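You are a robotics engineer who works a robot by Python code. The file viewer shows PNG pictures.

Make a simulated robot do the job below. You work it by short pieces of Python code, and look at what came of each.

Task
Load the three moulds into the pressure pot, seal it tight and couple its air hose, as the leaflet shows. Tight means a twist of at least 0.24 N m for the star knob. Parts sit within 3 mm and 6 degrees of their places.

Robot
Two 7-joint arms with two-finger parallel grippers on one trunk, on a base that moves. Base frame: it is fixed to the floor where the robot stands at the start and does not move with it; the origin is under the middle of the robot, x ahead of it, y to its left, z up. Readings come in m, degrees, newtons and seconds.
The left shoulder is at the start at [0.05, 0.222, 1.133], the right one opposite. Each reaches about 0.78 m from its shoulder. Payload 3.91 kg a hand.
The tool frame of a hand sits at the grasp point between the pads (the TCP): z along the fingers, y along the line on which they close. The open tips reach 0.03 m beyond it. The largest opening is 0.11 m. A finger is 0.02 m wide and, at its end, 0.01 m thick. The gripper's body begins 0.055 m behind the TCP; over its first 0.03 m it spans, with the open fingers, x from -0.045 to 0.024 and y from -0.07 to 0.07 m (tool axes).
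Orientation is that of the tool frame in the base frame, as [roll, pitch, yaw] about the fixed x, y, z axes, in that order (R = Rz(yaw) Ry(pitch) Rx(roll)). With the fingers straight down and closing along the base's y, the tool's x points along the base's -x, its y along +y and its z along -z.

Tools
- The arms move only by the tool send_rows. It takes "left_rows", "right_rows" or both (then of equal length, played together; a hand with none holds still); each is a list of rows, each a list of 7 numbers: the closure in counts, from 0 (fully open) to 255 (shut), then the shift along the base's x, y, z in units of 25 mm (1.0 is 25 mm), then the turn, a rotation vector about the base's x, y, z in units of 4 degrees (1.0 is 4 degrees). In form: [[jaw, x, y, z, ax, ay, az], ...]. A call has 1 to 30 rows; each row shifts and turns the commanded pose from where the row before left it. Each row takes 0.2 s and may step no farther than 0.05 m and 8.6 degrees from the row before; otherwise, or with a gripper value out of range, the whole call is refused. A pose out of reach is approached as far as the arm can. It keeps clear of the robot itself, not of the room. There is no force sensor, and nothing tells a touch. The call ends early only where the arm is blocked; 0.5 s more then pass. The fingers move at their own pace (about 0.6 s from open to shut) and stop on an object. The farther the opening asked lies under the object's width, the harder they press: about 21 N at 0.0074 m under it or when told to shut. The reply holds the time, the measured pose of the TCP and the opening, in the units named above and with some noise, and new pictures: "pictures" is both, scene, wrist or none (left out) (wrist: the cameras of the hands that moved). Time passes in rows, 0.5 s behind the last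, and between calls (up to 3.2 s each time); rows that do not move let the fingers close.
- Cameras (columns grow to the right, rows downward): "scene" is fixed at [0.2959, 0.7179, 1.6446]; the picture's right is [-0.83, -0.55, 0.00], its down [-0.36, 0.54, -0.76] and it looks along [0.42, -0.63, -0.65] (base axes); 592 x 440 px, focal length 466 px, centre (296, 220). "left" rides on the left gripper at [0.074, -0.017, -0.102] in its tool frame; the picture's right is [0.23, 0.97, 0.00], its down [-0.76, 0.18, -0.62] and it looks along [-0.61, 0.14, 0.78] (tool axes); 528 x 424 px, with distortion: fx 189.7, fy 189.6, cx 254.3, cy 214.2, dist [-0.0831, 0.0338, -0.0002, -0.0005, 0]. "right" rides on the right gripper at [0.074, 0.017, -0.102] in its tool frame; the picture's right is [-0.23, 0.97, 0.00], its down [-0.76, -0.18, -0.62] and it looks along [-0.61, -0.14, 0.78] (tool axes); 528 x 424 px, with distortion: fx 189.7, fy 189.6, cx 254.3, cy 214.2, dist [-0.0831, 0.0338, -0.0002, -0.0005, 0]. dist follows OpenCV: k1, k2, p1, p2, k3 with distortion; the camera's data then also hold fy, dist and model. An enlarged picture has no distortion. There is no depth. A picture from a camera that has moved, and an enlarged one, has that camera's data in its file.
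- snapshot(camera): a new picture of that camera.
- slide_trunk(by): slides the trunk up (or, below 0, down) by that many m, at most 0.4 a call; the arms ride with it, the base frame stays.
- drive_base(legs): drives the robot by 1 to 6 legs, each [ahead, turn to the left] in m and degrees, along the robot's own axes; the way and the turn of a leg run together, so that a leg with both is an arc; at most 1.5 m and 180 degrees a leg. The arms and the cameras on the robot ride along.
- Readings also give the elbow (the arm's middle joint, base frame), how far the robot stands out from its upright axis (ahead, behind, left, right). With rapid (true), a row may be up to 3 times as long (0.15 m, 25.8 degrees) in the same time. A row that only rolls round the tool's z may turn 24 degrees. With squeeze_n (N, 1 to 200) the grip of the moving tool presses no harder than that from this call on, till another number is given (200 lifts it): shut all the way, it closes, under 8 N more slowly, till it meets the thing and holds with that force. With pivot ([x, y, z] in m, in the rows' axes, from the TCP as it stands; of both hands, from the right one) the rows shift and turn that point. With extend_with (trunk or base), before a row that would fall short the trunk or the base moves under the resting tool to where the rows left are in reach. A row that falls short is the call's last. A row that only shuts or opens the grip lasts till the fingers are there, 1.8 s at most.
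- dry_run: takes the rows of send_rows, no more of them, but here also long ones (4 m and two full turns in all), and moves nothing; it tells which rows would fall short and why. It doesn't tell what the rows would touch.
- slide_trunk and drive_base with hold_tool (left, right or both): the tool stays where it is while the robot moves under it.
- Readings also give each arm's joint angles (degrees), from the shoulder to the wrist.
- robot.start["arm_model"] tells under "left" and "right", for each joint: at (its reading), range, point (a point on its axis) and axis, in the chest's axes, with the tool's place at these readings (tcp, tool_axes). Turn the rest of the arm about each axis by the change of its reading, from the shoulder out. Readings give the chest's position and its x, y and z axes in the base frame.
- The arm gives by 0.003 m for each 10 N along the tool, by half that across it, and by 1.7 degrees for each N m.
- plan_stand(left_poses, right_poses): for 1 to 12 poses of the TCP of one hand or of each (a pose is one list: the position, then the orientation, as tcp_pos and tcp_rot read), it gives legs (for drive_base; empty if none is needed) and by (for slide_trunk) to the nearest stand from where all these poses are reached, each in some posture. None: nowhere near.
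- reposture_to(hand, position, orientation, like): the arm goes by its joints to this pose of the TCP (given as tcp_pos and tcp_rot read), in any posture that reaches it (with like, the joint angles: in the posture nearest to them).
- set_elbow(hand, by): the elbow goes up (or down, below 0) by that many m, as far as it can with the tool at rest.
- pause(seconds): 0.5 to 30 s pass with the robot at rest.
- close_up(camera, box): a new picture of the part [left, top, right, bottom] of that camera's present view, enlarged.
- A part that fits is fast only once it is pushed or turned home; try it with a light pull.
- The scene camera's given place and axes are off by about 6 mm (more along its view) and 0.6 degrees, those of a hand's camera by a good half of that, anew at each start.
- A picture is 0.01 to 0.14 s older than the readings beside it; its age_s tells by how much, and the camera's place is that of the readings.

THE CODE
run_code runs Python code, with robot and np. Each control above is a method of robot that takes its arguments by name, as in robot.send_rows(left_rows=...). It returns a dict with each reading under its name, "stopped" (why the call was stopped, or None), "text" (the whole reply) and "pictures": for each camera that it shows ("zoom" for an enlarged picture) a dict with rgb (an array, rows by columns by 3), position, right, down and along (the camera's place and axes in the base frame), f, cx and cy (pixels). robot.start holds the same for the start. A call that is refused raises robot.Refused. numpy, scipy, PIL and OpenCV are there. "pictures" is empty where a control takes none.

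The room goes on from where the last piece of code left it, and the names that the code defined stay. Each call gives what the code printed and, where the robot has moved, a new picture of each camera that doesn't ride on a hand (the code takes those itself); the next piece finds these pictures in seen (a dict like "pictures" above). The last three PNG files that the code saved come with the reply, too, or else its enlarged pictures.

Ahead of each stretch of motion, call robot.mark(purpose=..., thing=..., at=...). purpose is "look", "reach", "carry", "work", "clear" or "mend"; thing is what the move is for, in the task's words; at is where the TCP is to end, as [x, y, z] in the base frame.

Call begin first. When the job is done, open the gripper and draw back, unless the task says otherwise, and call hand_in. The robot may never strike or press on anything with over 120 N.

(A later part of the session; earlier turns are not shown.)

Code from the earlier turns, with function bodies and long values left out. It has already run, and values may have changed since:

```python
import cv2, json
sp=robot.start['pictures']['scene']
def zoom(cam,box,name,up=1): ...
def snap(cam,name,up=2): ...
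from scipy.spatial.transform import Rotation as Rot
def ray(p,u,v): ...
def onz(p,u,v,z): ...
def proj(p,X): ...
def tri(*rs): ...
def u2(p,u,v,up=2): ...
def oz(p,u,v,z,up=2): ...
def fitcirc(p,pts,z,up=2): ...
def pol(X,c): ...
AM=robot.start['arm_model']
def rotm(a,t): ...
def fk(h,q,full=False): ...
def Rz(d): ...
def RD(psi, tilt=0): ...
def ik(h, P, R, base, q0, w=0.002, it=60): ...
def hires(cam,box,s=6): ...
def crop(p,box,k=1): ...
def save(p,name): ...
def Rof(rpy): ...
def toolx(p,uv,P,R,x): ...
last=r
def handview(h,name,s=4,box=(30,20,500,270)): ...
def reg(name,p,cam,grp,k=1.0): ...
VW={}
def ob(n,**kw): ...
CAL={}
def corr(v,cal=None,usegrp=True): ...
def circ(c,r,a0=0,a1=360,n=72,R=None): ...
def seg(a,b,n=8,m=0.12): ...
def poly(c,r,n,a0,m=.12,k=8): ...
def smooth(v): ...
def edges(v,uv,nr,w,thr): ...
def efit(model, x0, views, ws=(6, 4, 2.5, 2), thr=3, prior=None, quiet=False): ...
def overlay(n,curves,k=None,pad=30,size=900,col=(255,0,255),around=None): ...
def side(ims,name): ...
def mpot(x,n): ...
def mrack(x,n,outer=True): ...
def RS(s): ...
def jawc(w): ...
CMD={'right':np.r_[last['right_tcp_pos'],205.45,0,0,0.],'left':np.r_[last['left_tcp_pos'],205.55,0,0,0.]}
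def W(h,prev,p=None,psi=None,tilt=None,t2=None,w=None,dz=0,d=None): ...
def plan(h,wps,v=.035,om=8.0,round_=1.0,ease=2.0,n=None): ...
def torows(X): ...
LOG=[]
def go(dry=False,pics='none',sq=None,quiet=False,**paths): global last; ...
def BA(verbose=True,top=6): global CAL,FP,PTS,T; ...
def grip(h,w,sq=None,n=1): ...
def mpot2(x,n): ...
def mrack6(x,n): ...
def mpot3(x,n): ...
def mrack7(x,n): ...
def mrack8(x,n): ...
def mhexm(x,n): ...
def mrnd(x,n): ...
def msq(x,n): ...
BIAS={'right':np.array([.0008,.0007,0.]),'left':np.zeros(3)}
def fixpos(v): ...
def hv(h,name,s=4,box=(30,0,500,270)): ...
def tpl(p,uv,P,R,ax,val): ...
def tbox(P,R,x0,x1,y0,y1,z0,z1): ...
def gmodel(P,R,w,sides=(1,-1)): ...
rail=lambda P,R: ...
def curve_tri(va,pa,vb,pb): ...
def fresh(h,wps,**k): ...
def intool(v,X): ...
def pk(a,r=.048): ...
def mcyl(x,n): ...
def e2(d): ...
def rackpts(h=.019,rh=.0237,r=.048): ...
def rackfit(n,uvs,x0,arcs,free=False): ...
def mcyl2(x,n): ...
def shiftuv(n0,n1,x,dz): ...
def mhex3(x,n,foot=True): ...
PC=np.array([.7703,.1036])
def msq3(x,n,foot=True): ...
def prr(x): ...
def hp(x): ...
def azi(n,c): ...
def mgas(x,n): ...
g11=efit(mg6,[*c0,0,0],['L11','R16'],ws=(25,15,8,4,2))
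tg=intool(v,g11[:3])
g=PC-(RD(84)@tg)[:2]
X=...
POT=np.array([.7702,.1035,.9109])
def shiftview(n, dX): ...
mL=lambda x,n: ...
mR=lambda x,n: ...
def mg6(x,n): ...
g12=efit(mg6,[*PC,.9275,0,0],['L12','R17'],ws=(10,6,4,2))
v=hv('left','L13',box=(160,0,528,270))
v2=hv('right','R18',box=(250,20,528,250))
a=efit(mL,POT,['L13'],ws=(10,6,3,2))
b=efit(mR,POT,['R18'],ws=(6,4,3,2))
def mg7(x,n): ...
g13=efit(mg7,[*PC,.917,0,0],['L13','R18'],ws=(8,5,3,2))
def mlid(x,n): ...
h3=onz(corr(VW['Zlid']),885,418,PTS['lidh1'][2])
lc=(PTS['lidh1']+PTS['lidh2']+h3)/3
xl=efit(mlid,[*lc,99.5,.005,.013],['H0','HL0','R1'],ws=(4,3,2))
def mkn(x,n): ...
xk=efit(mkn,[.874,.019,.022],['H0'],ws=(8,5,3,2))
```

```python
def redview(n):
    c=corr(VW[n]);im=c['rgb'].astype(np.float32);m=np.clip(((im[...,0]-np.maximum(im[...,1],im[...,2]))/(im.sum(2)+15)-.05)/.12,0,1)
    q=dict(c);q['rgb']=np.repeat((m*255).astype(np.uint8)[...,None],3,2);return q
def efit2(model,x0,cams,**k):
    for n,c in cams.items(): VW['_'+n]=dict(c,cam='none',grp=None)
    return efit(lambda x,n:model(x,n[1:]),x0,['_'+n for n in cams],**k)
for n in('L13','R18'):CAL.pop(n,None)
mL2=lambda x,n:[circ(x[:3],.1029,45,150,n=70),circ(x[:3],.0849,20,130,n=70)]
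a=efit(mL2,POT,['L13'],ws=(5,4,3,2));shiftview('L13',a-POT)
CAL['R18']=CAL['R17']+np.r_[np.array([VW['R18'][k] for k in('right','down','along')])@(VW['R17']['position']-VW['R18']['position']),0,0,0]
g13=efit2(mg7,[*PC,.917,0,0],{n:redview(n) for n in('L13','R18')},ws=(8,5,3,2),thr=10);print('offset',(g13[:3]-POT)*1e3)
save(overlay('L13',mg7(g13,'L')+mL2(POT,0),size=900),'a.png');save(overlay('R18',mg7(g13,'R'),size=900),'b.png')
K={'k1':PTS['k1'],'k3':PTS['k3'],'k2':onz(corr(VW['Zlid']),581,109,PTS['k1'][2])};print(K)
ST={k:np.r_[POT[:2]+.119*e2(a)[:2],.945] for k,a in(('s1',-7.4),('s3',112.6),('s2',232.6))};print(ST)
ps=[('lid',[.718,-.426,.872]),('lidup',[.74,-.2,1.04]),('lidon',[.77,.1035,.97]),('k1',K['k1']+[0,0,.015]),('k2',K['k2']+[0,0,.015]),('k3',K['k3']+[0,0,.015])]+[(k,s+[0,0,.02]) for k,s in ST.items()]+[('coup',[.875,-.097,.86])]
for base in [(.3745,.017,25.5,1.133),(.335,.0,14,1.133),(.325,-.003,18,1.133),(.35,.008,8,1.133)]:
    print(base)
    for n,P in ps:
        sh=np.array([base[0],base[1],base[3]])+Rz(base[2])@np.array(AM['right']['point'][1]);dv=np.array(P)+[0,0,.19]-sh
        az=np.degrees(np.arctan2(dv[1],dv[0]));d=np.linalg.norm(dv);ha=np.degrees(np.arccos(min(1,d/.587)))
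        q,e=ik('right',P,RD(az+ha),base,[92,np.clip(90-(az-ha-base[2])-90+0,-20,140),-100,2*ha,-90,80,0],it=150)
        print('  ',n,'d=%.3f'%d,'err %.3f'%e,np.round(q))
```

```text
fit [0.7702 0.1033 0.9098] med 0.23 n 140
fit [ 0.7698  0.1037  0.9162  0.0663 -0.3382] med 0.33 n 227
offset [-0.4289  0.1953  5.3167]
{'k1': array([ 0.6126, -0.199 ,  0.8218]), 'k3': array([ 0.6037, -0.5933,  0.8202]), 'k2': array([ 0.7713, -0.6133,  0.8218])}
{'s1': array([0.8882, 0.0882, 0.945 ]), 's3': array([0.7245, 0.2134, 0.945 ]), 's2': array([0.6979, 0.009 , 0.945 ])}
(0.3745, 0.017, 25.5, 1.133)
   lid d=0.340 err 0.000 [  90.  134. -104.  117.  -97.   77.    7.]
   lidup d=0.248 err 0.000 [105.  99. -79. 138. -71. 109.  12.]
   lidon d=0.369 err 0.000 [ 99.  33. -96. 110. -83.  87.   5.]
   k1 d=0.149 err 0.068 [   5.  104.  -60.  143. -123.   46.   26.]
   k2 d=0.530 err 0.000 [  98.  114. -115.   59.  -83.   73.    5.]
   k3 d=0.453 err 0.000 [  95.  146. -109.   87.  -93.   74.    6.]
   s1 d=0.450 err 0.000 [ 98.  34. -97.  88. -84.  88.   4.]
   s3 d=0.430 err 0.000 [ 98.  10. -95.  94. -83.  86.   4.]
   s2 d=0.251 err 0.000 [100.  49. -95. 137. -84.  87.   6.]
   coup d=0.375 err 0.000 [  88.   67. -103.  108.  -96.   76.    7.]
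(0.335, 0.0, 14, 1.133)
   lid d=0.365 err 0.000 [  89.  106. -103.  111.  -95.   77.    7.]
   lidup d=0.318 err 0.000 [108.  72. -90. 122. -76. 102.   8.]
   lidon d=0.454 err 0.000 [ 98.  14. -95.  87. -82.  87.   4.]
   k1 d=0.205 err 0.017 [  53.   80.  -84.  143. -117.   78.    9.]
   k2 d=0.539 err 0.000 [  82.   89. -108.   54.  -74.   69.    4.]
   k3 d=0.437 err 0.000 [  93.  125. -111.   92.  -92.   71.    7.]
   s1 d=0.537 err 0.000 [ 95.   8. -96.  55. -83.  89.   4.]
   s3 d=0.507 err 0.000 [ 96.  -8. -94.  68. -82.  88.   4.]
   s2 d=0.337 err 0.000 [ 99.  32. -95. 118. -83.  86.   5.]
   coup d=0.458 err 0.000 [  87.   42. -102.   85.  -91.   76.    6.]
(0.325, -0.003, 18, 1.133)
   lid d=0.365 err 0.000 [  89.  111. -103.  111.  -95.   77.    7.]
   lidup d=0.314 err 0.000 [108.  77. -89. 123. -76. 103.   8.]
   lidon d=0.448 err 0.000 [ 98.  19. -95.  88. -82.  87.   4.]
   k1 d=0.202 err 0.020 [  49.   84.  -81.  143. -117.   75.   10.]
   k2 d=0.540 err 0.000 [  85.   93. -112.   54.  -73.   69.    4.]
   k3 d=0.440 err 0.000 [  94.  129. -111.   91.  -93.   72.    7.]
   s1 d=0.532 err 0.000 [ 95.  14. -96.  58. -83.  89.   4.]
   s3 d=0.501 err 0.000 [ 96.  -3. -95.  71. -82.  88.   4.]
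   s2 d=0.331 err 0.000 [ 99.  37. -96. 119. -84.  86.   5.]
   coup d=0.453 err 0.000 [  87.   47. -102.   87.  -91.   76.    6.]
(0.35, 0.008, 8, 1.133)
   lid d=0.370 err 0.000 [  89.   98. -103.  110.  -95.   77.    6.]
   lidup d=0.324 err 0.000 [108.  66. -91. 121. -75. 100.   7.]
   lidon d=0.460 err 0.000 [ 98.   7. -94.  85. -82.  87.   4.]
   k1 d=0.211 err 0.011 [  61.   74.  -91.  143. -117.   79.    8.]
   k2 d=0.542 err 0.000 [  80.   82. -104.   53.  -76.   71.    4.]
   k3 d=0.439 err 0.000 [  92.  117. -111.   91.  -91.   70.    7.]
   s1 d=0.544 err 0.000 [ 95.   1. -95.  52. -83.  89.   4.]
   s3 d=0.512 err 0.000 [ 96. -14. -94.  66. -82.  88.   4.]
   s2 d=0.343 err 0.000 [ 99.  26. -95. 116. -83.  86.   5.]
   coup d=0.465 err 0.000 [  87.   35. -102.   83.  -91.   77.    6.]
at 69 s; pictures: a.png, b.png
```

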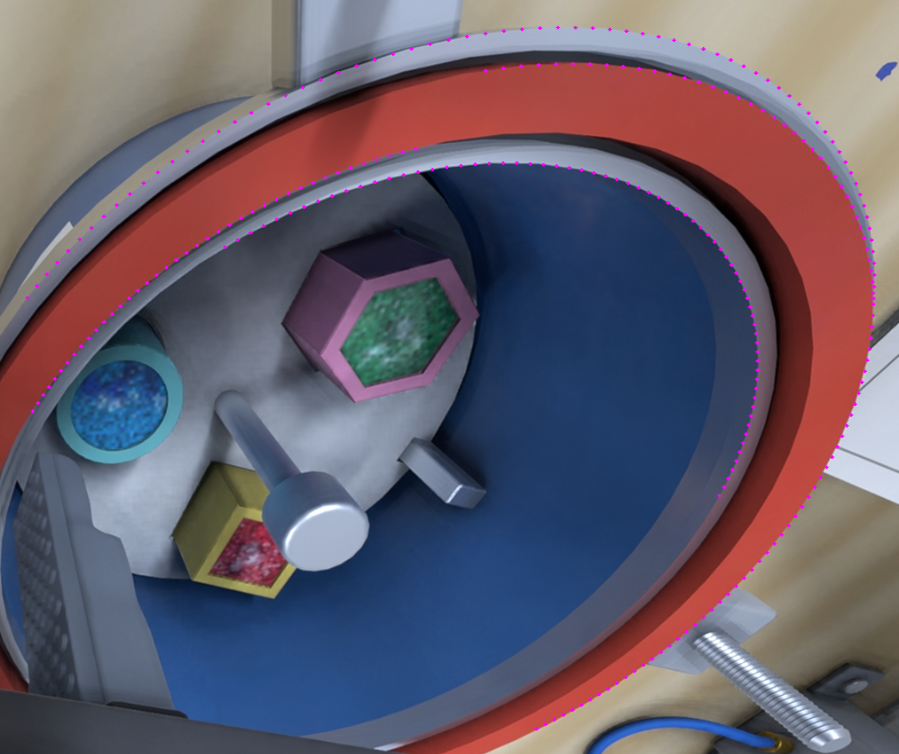

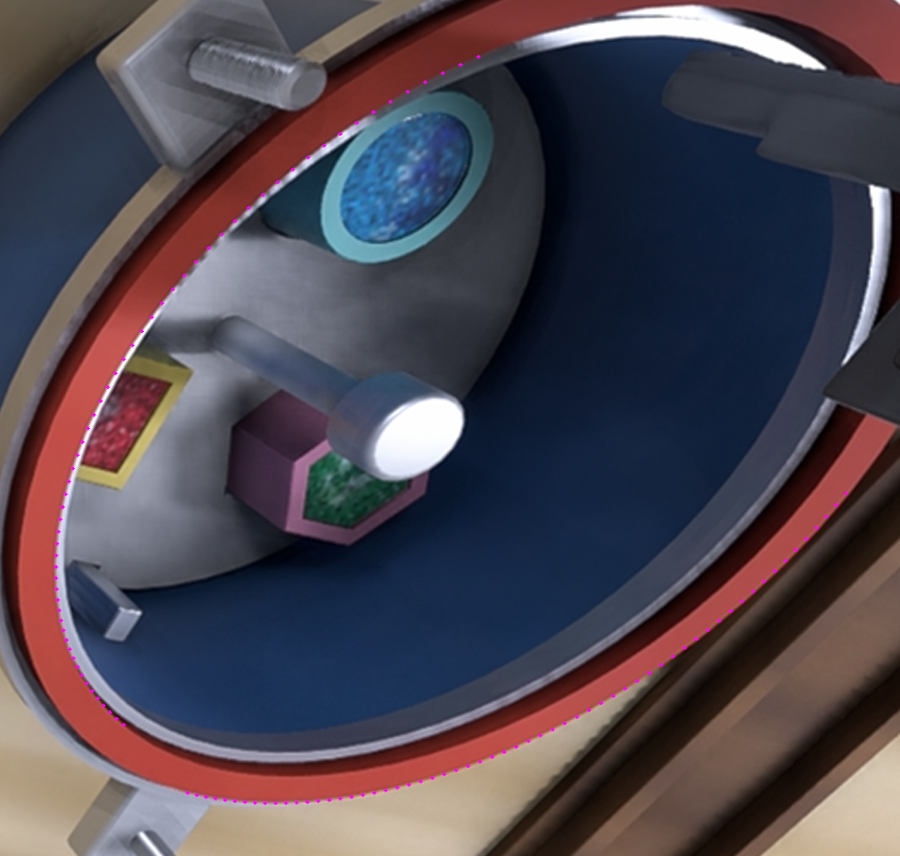

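```python
for w in ([.62,.50,1.16],[.485,.435,1.16],[.37,.53,1.13]): print(w,proj(sp,np.array(w)))
robot.mark(purpose='reach',thing='lid',at=[.7184,-.4264,.872])
XL=plan('left',[dict(dz=.06,v=.025),dict(p=[.65,.25,1.01],psi=100),dict(p=[.62,.50,.97],psi=140)],v=.04)
XR=plan('right',[dict(p=[.722,-.40,1.0],psi=163,w=.06),dict(p=[.7176,-.4266,.955],psi=159.8),dict(p=[.7176,-.4266,.925],v=.02)],v=.035,n=len(XL)-1)
r=go(dry=True,right=XR,left=XL)
X2=plan('right',[dict(p=[.7176,-.4266,.955],psi=159.8),dict(dz=-.083),dict(dz=.1),dict(p=[.80,-.2,1.03],psi=110),dict(p=[.77,.1035,1.03],psi=52.6),dict(dz=-.06)],v=.04)
go(dry=True,right=X2)
if 'every row' in r['text']:
    go(right=XR,left=XL)
    v=hv('right','R19');save(v,'a.png')
```

```text
[0.62, 0.5, 1.16] [[178.3014 325.8292]]
[0.485, 0.435, 1.16] [[295.7307 339.7546]]
[0.37, 0.53, 1.13] [[337.0409 473.1056]]
15 rows; right hand would fall short: row 2, 3, 4, 5, 6, 7, 8, 9, 10, 11, 12 (row 2: joint 1, 6 at its end (1 is at the shoulder); short by 0.018 m and 2.0 degrees; another posture of the arm reaches the last pose; with extend_with the robot looks for a place from which the rows are in reach)
30 rows; right hand would fall short: row 2, 3, 4, 5, 6, 7, 8, 9, 13, 27, 28 (row 2: joint 1, 6 at its end (1 is at the shoulder); short by 0.028 m and 3.0 degrees; another posture of the arm reaches the last pose; with extend_with the robot looks for a place from which the rows are in reach)
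at 69 s; pictures: scene
```

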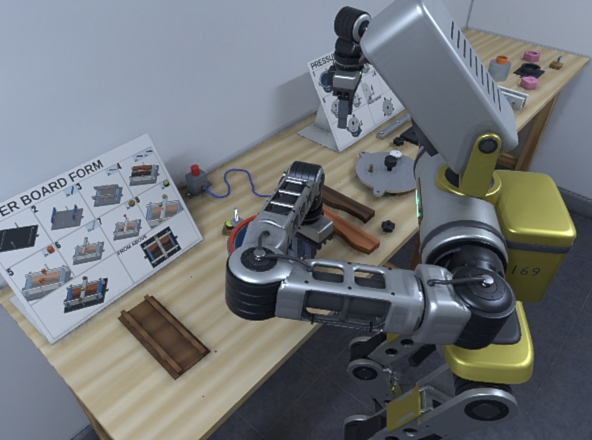

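```python
robot.mark(purpose='clear',thing='gasket',at=[.56,.53,.92])
XL=plan('left',[dict(dz=.055,v=.025),dict(p=[.635,.27,1.0],psi=105),dict(p=[.56,.53,.92],psi=150)],v=.045)
r=go(dry=True,left=XL)
if 'every row' in r['text']:
    go(left=XL)
    robot.mark(purpose='reach',thing='lid',at=[.7184,-.4264,.872])
    b0=np.array(last['robot x, y, heading'])
    r=robot.drive_base(legs=[[-.047,-13.5]]);print(r['text'])
    r=robot.slide_trunk(by=.06);print(r['text']);last=r
```

```text
15 rows; every row is in reach
left t 71.9 cmd [  0.56     0.53     0.92   150.       0.       0.     204.0926] err mm [-2.3  0.1 -1.2] deg [-0.17  0.1   0.3 ] w 0.0217 q [91.5, 78.5, -96.4, 108.0, 88.9, -85.3, -25.7] elb [0.2685, 0.5312, 1.133] chest 1.1335
["left joints allow a turn about the tool's z of: [140.0, -190.0]"]
time: 73.2
left_tcp_pos: [0.6317, 0.4552, 0.9178]
left_tcp_rot: [-179.9, -0.1, 136.7]
left_grip_width: 0.0217
left_joint angles: [91.5, 78.2, -96.4, 107.9, 88.8, -85.3, -25.6]
left_elbow: [0.3514, 0.5242, 1.1338]
right_tcp_pos: [0.6528, -0.2678, 1.13]
right_tcp_rot: [179.9, 0.1, -175.4]
right_grip_width: 0.0591
right_joint angles: [156.7, 81.5, -117.1, 126.1, -57.8, 115.2, -122.9]
right_elbow: [0.516, -0.4855, 1.1878]
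trunk travel left (down, up): [-0.376, 0.106]
robot x, y, heading: [0.3266, -0.0026, 11.9]
stands out: [0.449, 0.293, 0.571, 0.579]
chest position: [0.3303, 0.0006, 1.134]
chest axes: [[0.9786, 0.2058, -0.0004], [-0.2058, 0.9786, -0.0002], [0.0003, 0.0003, 1.0]]
time: 74.5
left_tcp_pos: [0.6327, 0.4577, 0.9777]
left_tcp_rot: [-179.9, 0.0, 136.7]
left_grip_width: 0.0217
left_joint angles: [92.1, 78.2, -96.9, 107.9, 89.0, -85.3, -25.6]
left_elbow: [0.3524, 0.5296, 1.193]
right_tcp_pos: [0.6535, -0.2695, 1.1882]
right_tcp_rot: [179.9, 0.0, -175.4]
right_grip_width: 0.0591
right_joint angles: [157.6, 81.3, -118.0, 126.0, -57.7, 115.2, -123.0]
right_elbow: [0.5173, -0.4861, 1.2477]
trunk travel left (down, up): [-0.436, 0.046]
robot x, y, heading: [0.3264, -0.0027, 11.9]
stands out: [0.449, 0.293, 0.571, 0.579]
chest position: [0.3296, 0.0007, 1.1937]
chest axes: [[0.9787, 0.2054, -0.0001], [-0.2054, 0.9787, -0.0001], [0.0001, 0.0001, 1.0]]
at 75 s; pictures: scene
```

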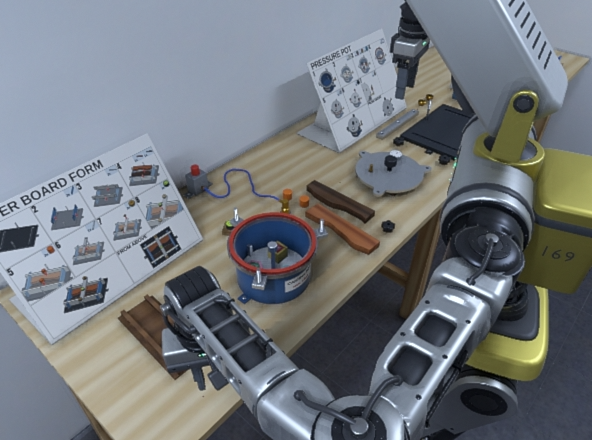

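```python
CMD['right'][:4]=[.6532,-.2687,1.189,184.5];CMD['left'][:4]=[.6322,.4565,.978,136.6];BIAS['right'][:]=0;LOG.clear()
H2=hires('scene',[215,195,335,305],6);reg('H2',H2,'scene',None)
aH=azi('H2',PC)
def mgH(x,n):
    c=np.array(x[:3]);R=Rot.from_rotvec(np.radians([x[3],x[4],0])).as_matrix()
    return [circ(c,.0983,aH+90,aH+270,R=R),circ(c,.0894,aH-80,aH+80,R=R)]
gH=efit2(mgH,[*PC,.916,0,0],{'H2':redview('H2')},ws=(5,3,2),thr=10);print((gH[:3]-POT)*1e3)
save(overlay('H2',mgH(gH,0),size=1000,pad=60),'b.png')
XR=plan('right',[dict(p=[.70,-.33,1.06],psi=174),dict(p=[.7184,-.4264,.96],psi=159.8,w=.06),dict(p=[.7184,-.4264,.925],v=.02)],v=.04)
r=go(dry=True,right=XR)
X2=plan('right',[dict(p=[.70,-.33,1.06],psi=174),dict(p=[.7184,-.4264,.96],psi=159.8),dict(dz=-.09),dict(dz=.1),dict(p=[.76,-.2,1.03],psi=110),dict(p=[.77,.1035,1.03],psi=52.6),dict(dz=-.06)],v=.04)
r2=go(dry=True,right=X2)
if 'every row' in r['text'] and 'every row' in r2['text']:
    go(right=XR)
    v=hv('right','R19');save(v,'a.png')
```

```text
fit [ 0.7693  0.1039  0.9166 -0.1202 -0.1259] med 0.21 n 144
[-0.9008  0.3613  5.7313]
12 rows; every row is in reach
30 rows; every row is in reach
right t 77.2 cmd [  0.7184  -0.4264   0.925  159.8      0.       0.     116.1615] err mm [-1.8  0.4  2. ] deg [ 0.19 -0.07  0.1 ] w 0.0591 q [114.9, 103.5, -125.0, 108.5, -98.7, 81.7, -140.6] elb [0.44, -0.5025, 1.1661] chest 1.1951
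["right joints allow a turn about the tool's z of: [310.0, -30.0]"]
at 77 s; pictures: scene, b.png, a.png
```

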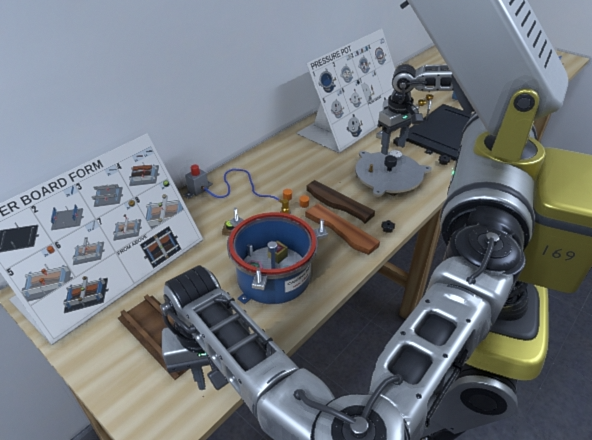

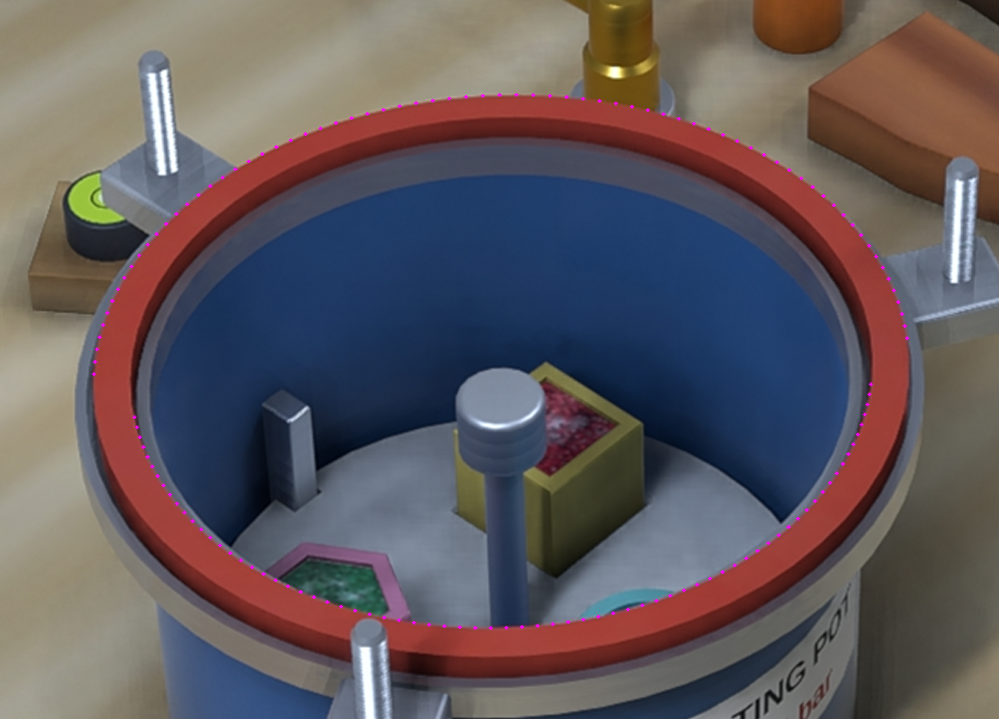

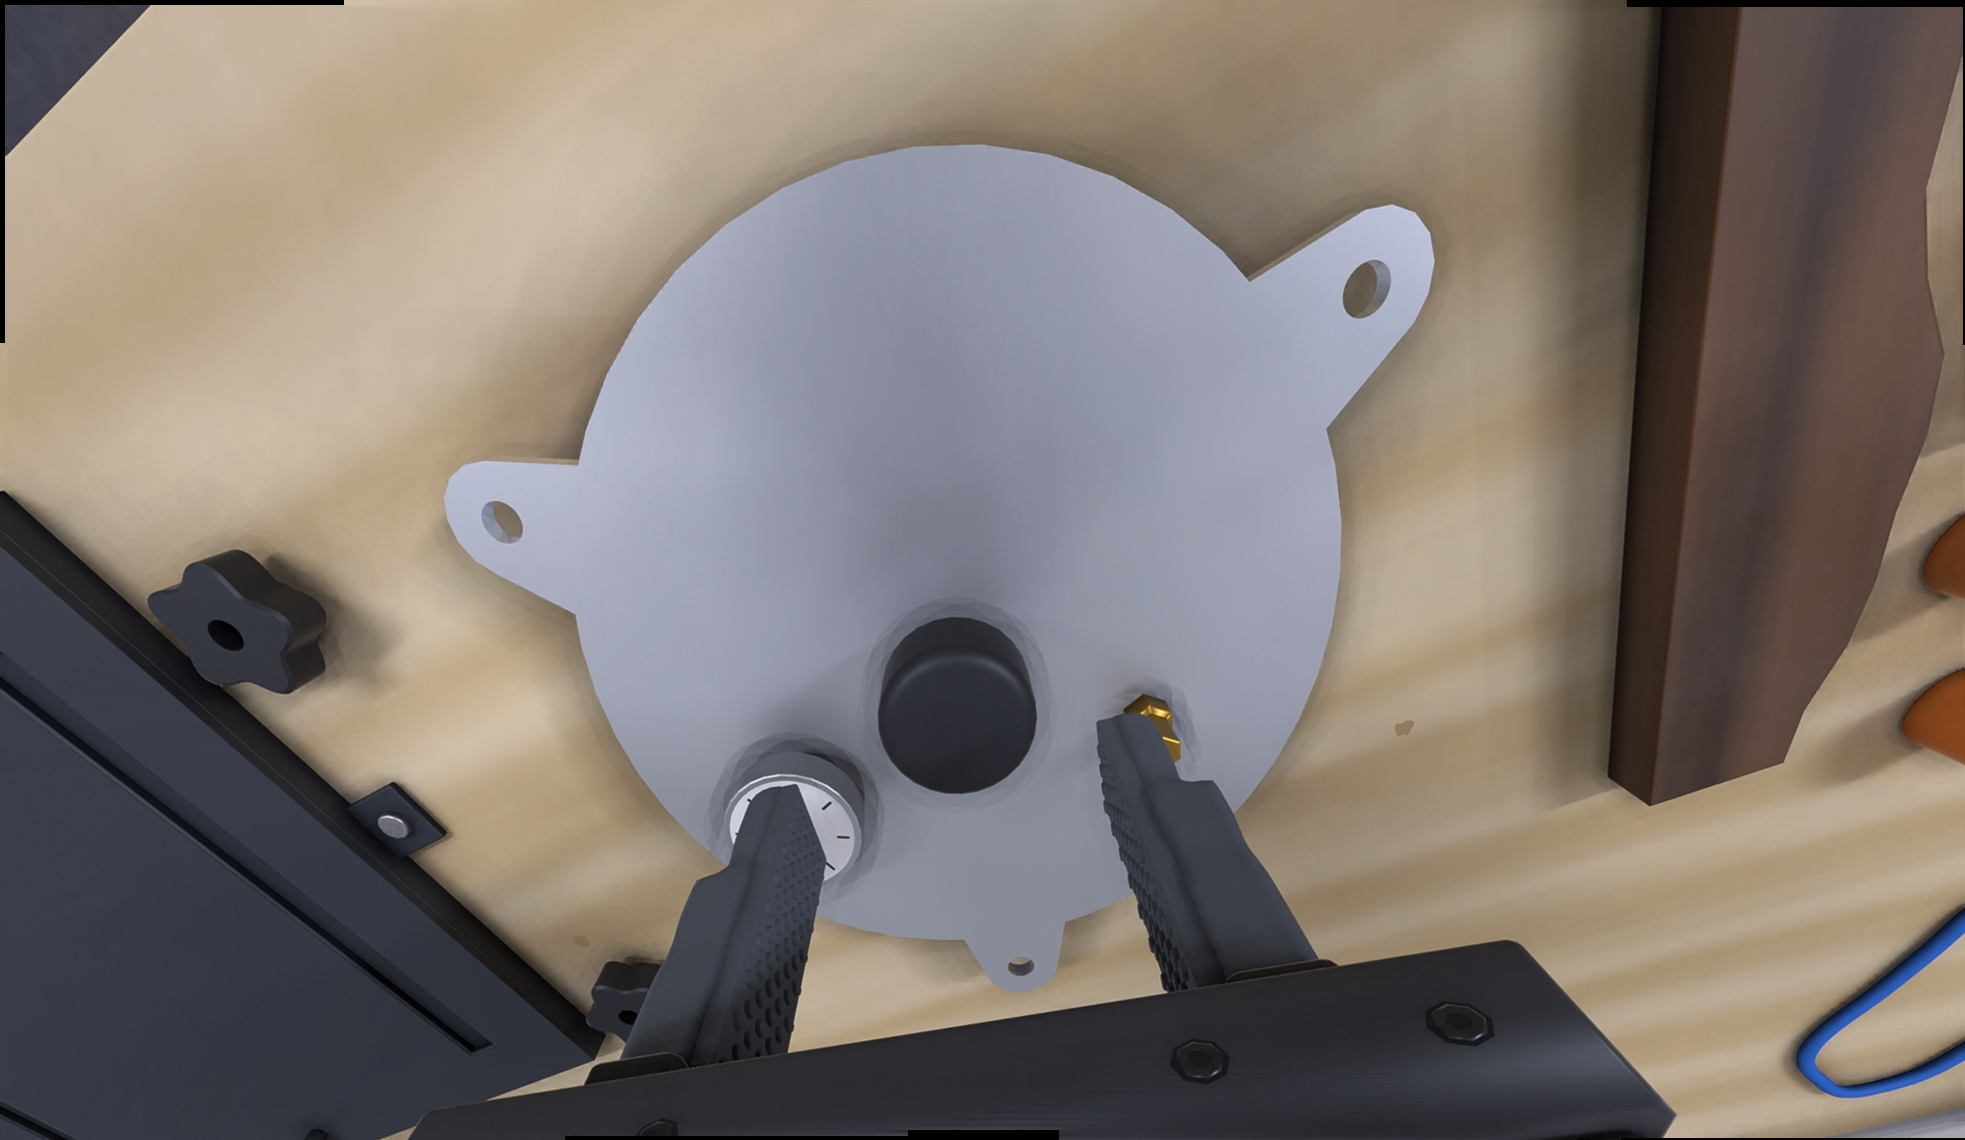

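```python
ob('lidh1',R19=(1366.5,289));ob('lidh2',R19=(1021,966));ob('lidh3',R19=(502,522),Zlid=(885,418));ob('k3',R19=(226,635));ob('k2',R19=(630,1017),Zlid=(581,109));ob('t_tan2',R19=(1404,728));ob('t_tan3',R19=(581,941),Zlid=(665,190));ob('bolt3',R19=(393,826),Zlid=(905,236));ob('w2e',R19=(1785,762));ob('w2f',R19=(1652,805))
BA(top=4)
def mlid6(x,n,arcs=((14,106),(14,106),(14,106)),holes=(0,1,2)):
    c=np.array(x[:3]);R=Rot.from_rotvec(np.radians([x[4],x[5],0])).as_matrix();L=[]
    for k in range(3):
        a=x[3]+120*k
        if arcs[k]:L+=[circ([0,0,0],.1028,a+arcs[k][0],a+arcs[k][1],n=30)]
        if k in holes:L+=[circ(.119*e2(a),.0047,n=24),circ(.119*e2(a),.0134,a-70,a+70,n=16)]
    return [l@R.T+c for l in L]
l19=efit(mlid6,[*xl[:4],0,0],['R19'],ws=(8,5,3,2),prior=lambda x:x[4:]*20);t=intool(v,l19[:3]);print(t)
def mkn(x,n):
    c=np.array([l19[0],l19[1],x[0]]);a=azi(n,c);return [circ(c,x[1]-.0008,a+120,a+240,n=30),circ([c[0],c[1],x[2]],x[1],a-60,a+60,n=30)]
xk=efit(mkn,[.867,.0185,.846],['R19','H0'],ws=(5,3,2))
save(overlay('R19',mlid6(l19,0)+mkn(xk,'R19'),size=1000),'a.png')
print({k:PTS[k] for k in('k1','k2','k3','s1','s2','s3','inlet','coup')})
```

```text
T 0.799 +- 0.0012 rms 0.55 finger [0.0095 0.0305 0.0006]
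scene [ 1.7 -0.5  6.7] [-0.31 -0.11 -0.25] sd [1.2 1.5 1.4] [0.06 0.06 0.06]
left [-2.5  0.3 -1.8] [-0.27  0.51 -0.24] sd [0.4 0.7 1. ] [0.1  0.08 0.07]
right [-3.2  0.2 -4.5] [ 0.46  0.27 -0.16] sd [0.2 0.6 1. ] [0.07 0.06 0.06]
L0 [-0.1 -0.1  0.1] [-0.   -0.04  0.02]
L1 [0.1 0.  0.2] [ 0.    0.04 -0.01]
L2 [ 0.1  0.  -0. ] [-0.02  0.03 -0.  ]
R0 [ 0.1 -0.1  0.1] [0.03 0.01 0.03]
R1 [-0.1  0.2 -0.5] [-0.05  0.04 -0.03]
R19 [ 0.1  1.  -0.2] [-0.06  0.01 -0.01]
R2 [-0.4 -0.5  0.3] [ 0.05 -0.05 -0.01]
R3 [ 0.1 -0.3 -0.2] [ 0.01  0.   -0.02]
R4 [-0.5 -0.1 -0.4] [ 0.06  0.01 -0.01]
R7 [-0.1 -0.1  0.5] [-0.   -0.04  0.05]
(3.3, 'or1', 'R1', array([-2.1,  3.4]))
(2.8, 'rib', 'R1', array([ 0.3, -3.4]))
(2.4, 'w1b', 'R1', array([-2.5, -1.6]))
(2.4, 'or2', 'R1', array([0.1, 2.9]))
fit [ 0.7178 -0.4254  0.824  99.7302 -0.005   0.0001] med 0.35 n 200
[0.001  0.0009 0.103 ]
fit [0.8663 0.0189 0.8463] med 0.3 n 120
{'k1': array([ 0.6123, -0.1988,  0.8215]), 'k2': array([ 0.7698, -0.6107,  0.8228]), 'k3': array([ 0.6027, -0.5914,  0.8207]), 's1': array([0.8877, 0.0887, 0.9444]), 's2': array([0.6979, 0.0093, 0.9439]), 's3': array([0.7238, 0.214 , 0.944 ]), 'inlet': array([ 0.8219, -0.0218,  0.8647]), 'coup': array([ 0.8747, -0.0962,  0.8509])}
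at 77 s; pictures: a.png
```

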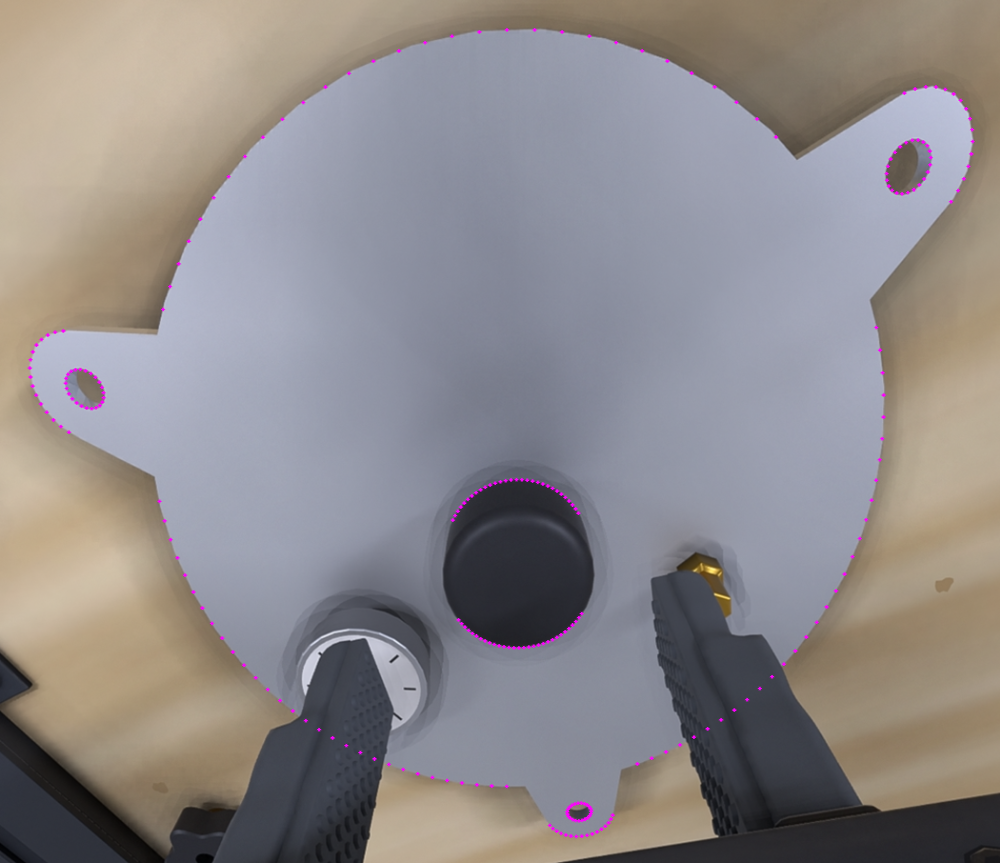

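```python
d=v['R']@t
go(right=plan('right',[dict(d=[d[0],d[1],-.02],w=.054),dict(dz=d[2]+.046+.02)],v=.02,ease=1.5),quiet=True)
grip('right',0.)
robot.mark(purpose='carry',thing='lid',at=[.770,.1035,.970])
go(right=plan('right',[dict(dz=.04)],v=.016,ease=1.5))
v=hv('right','R20')
m2=lambda x,n:mlid6(x,n,arcs=((14,106),(14,50),(70,106)),holes=(0,1))
l20=efit(m2,[*(v['P']+v['R']@[0,0,.046]),99.7,0,0],['R20'],ws=(12,6,3,2));tl=intool(v,l20[:3]);print(tl)
save(overlay('R20',m2(l20,0),size=1100),'a.png')
zoom('scene',[340,115,450,205],'b.png',2);
```

```text
["right joints allow a turn about the tool's z of: [310.0, -30.0]"]
right t 79.6 cmd [  0.7179  -0.4248   0.868  159.8      0.       0.     255.    ] err mm [ 0.6 -0.5  1. ] deg [ 0.15 -0.16  0.1 ] w 0.0372 q [100.8, 97.3, -126.0, 104.5, -98.2, 65.8, -138.7] elb [0.4668, -0.5013, 1.1813] chest 1.1953
["right joints allow a turn about the tool's z of: [310.0, -30.0]"]
right t 81.1 cmd [  0.7179  -0.4248   0.908  159.8      0.       0.     255.    ] err mm [ 0.6 -0.4  2.2] deg [ 0.19 -0.07  0.1 ] w 0.0373 q [102.4, 100.7, -118.8, 107.7, -97.4, 74.7, -139.5] elb [0.4514, -0.504, 1.1749] chest 1.1951
["right joints allow a turn about the tool's z of: [310.0, -30.0]"]
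fit [ 0.7173 -0.4249  0.8639 99.7187 -0.0309 -0.2265] med 0.5 n 170
[ 0.0009 -0.0003  0.0451]
at 81 s; pictures: scene, a.png, b.png
```

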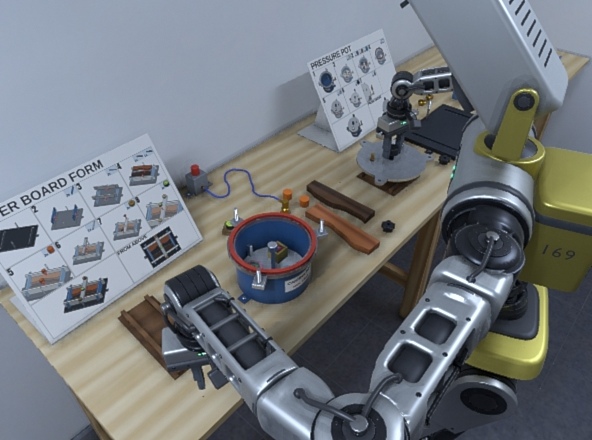

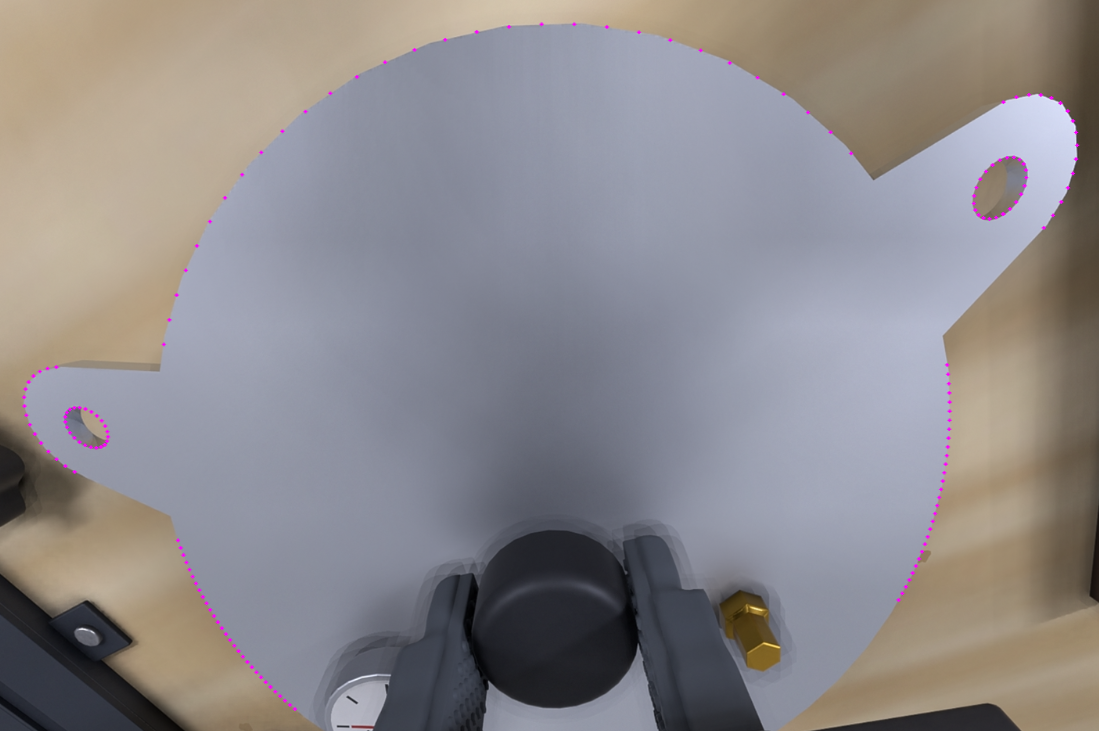

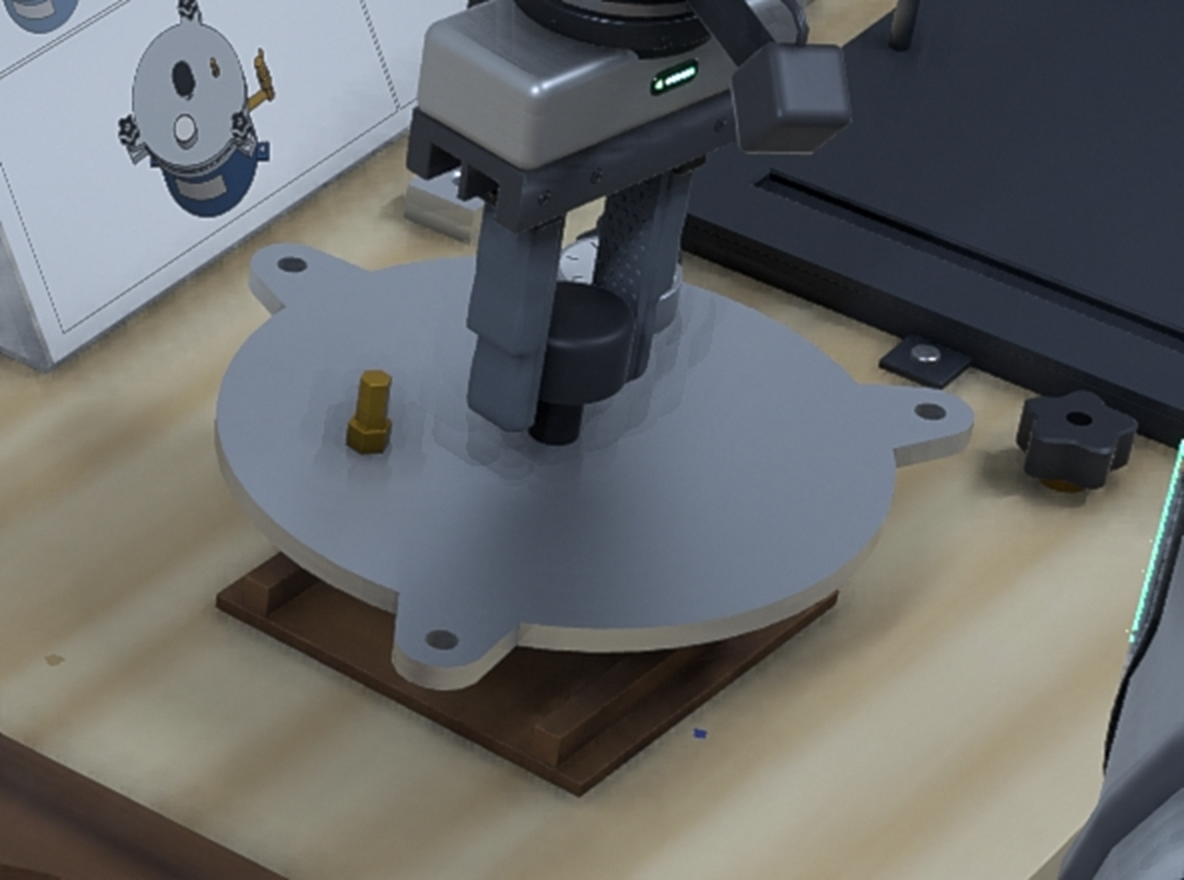

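```python
psi=CMD['right'][3]+(-7.35-l20[3]);off=l20[:3]-CMD['right'][:3];g=POT[:2]-(Rz(psi-CMD['right'][3])@np.r_[(v['R']@tl)[:2],0])[:2];print(psi,g,off)
X=plan('right',[dict(p=[.725,-.36,1.0],psi=143),dict(p=[.755,-.12,1.025],psi=88),dict(p=[g[0],g[1],1.025],psi=psi,v=.028),dict(p=[g[0],g[1],1.003],v=.01)],v=.035,om=7)
r=go(dry=True,right=X)
if 'every row' in r['text']:
    go(right=X);v=hv('right','R21')
    H3=hires('scene',[215,165,335,305],6);reg('H3',H3,'scene',None)
    save(v,'a.png');save(cv2.resize(H3['rgb'],None,fx=1.5,fy=1.5,interpolation=cv2.INTER_CUBIC),'b.png')
```

```text
52.731264897144 [0.7697 0.1027] [-0.0006 -0.0001 -0.0441]
24 rows; every row is in reach
right t 86.2 cmd [  0.7697   0.1027   1.003   52.7313   0.       0.     255.    ] err mm [2.  0.4 0.5] deg [-0.4  -0.2   0.07] w 0.0372 q [100.0, 9.5, -103.4, 83.1, -78.8, 80.0, 30.5] elb [0.7178, -0.1786, 1.2428] chest 1.1942
["right joints allow a turn about the tool's z of: [160.0, -200.0]"]
at 86 s; pictures: scene, a.png, b.png
```

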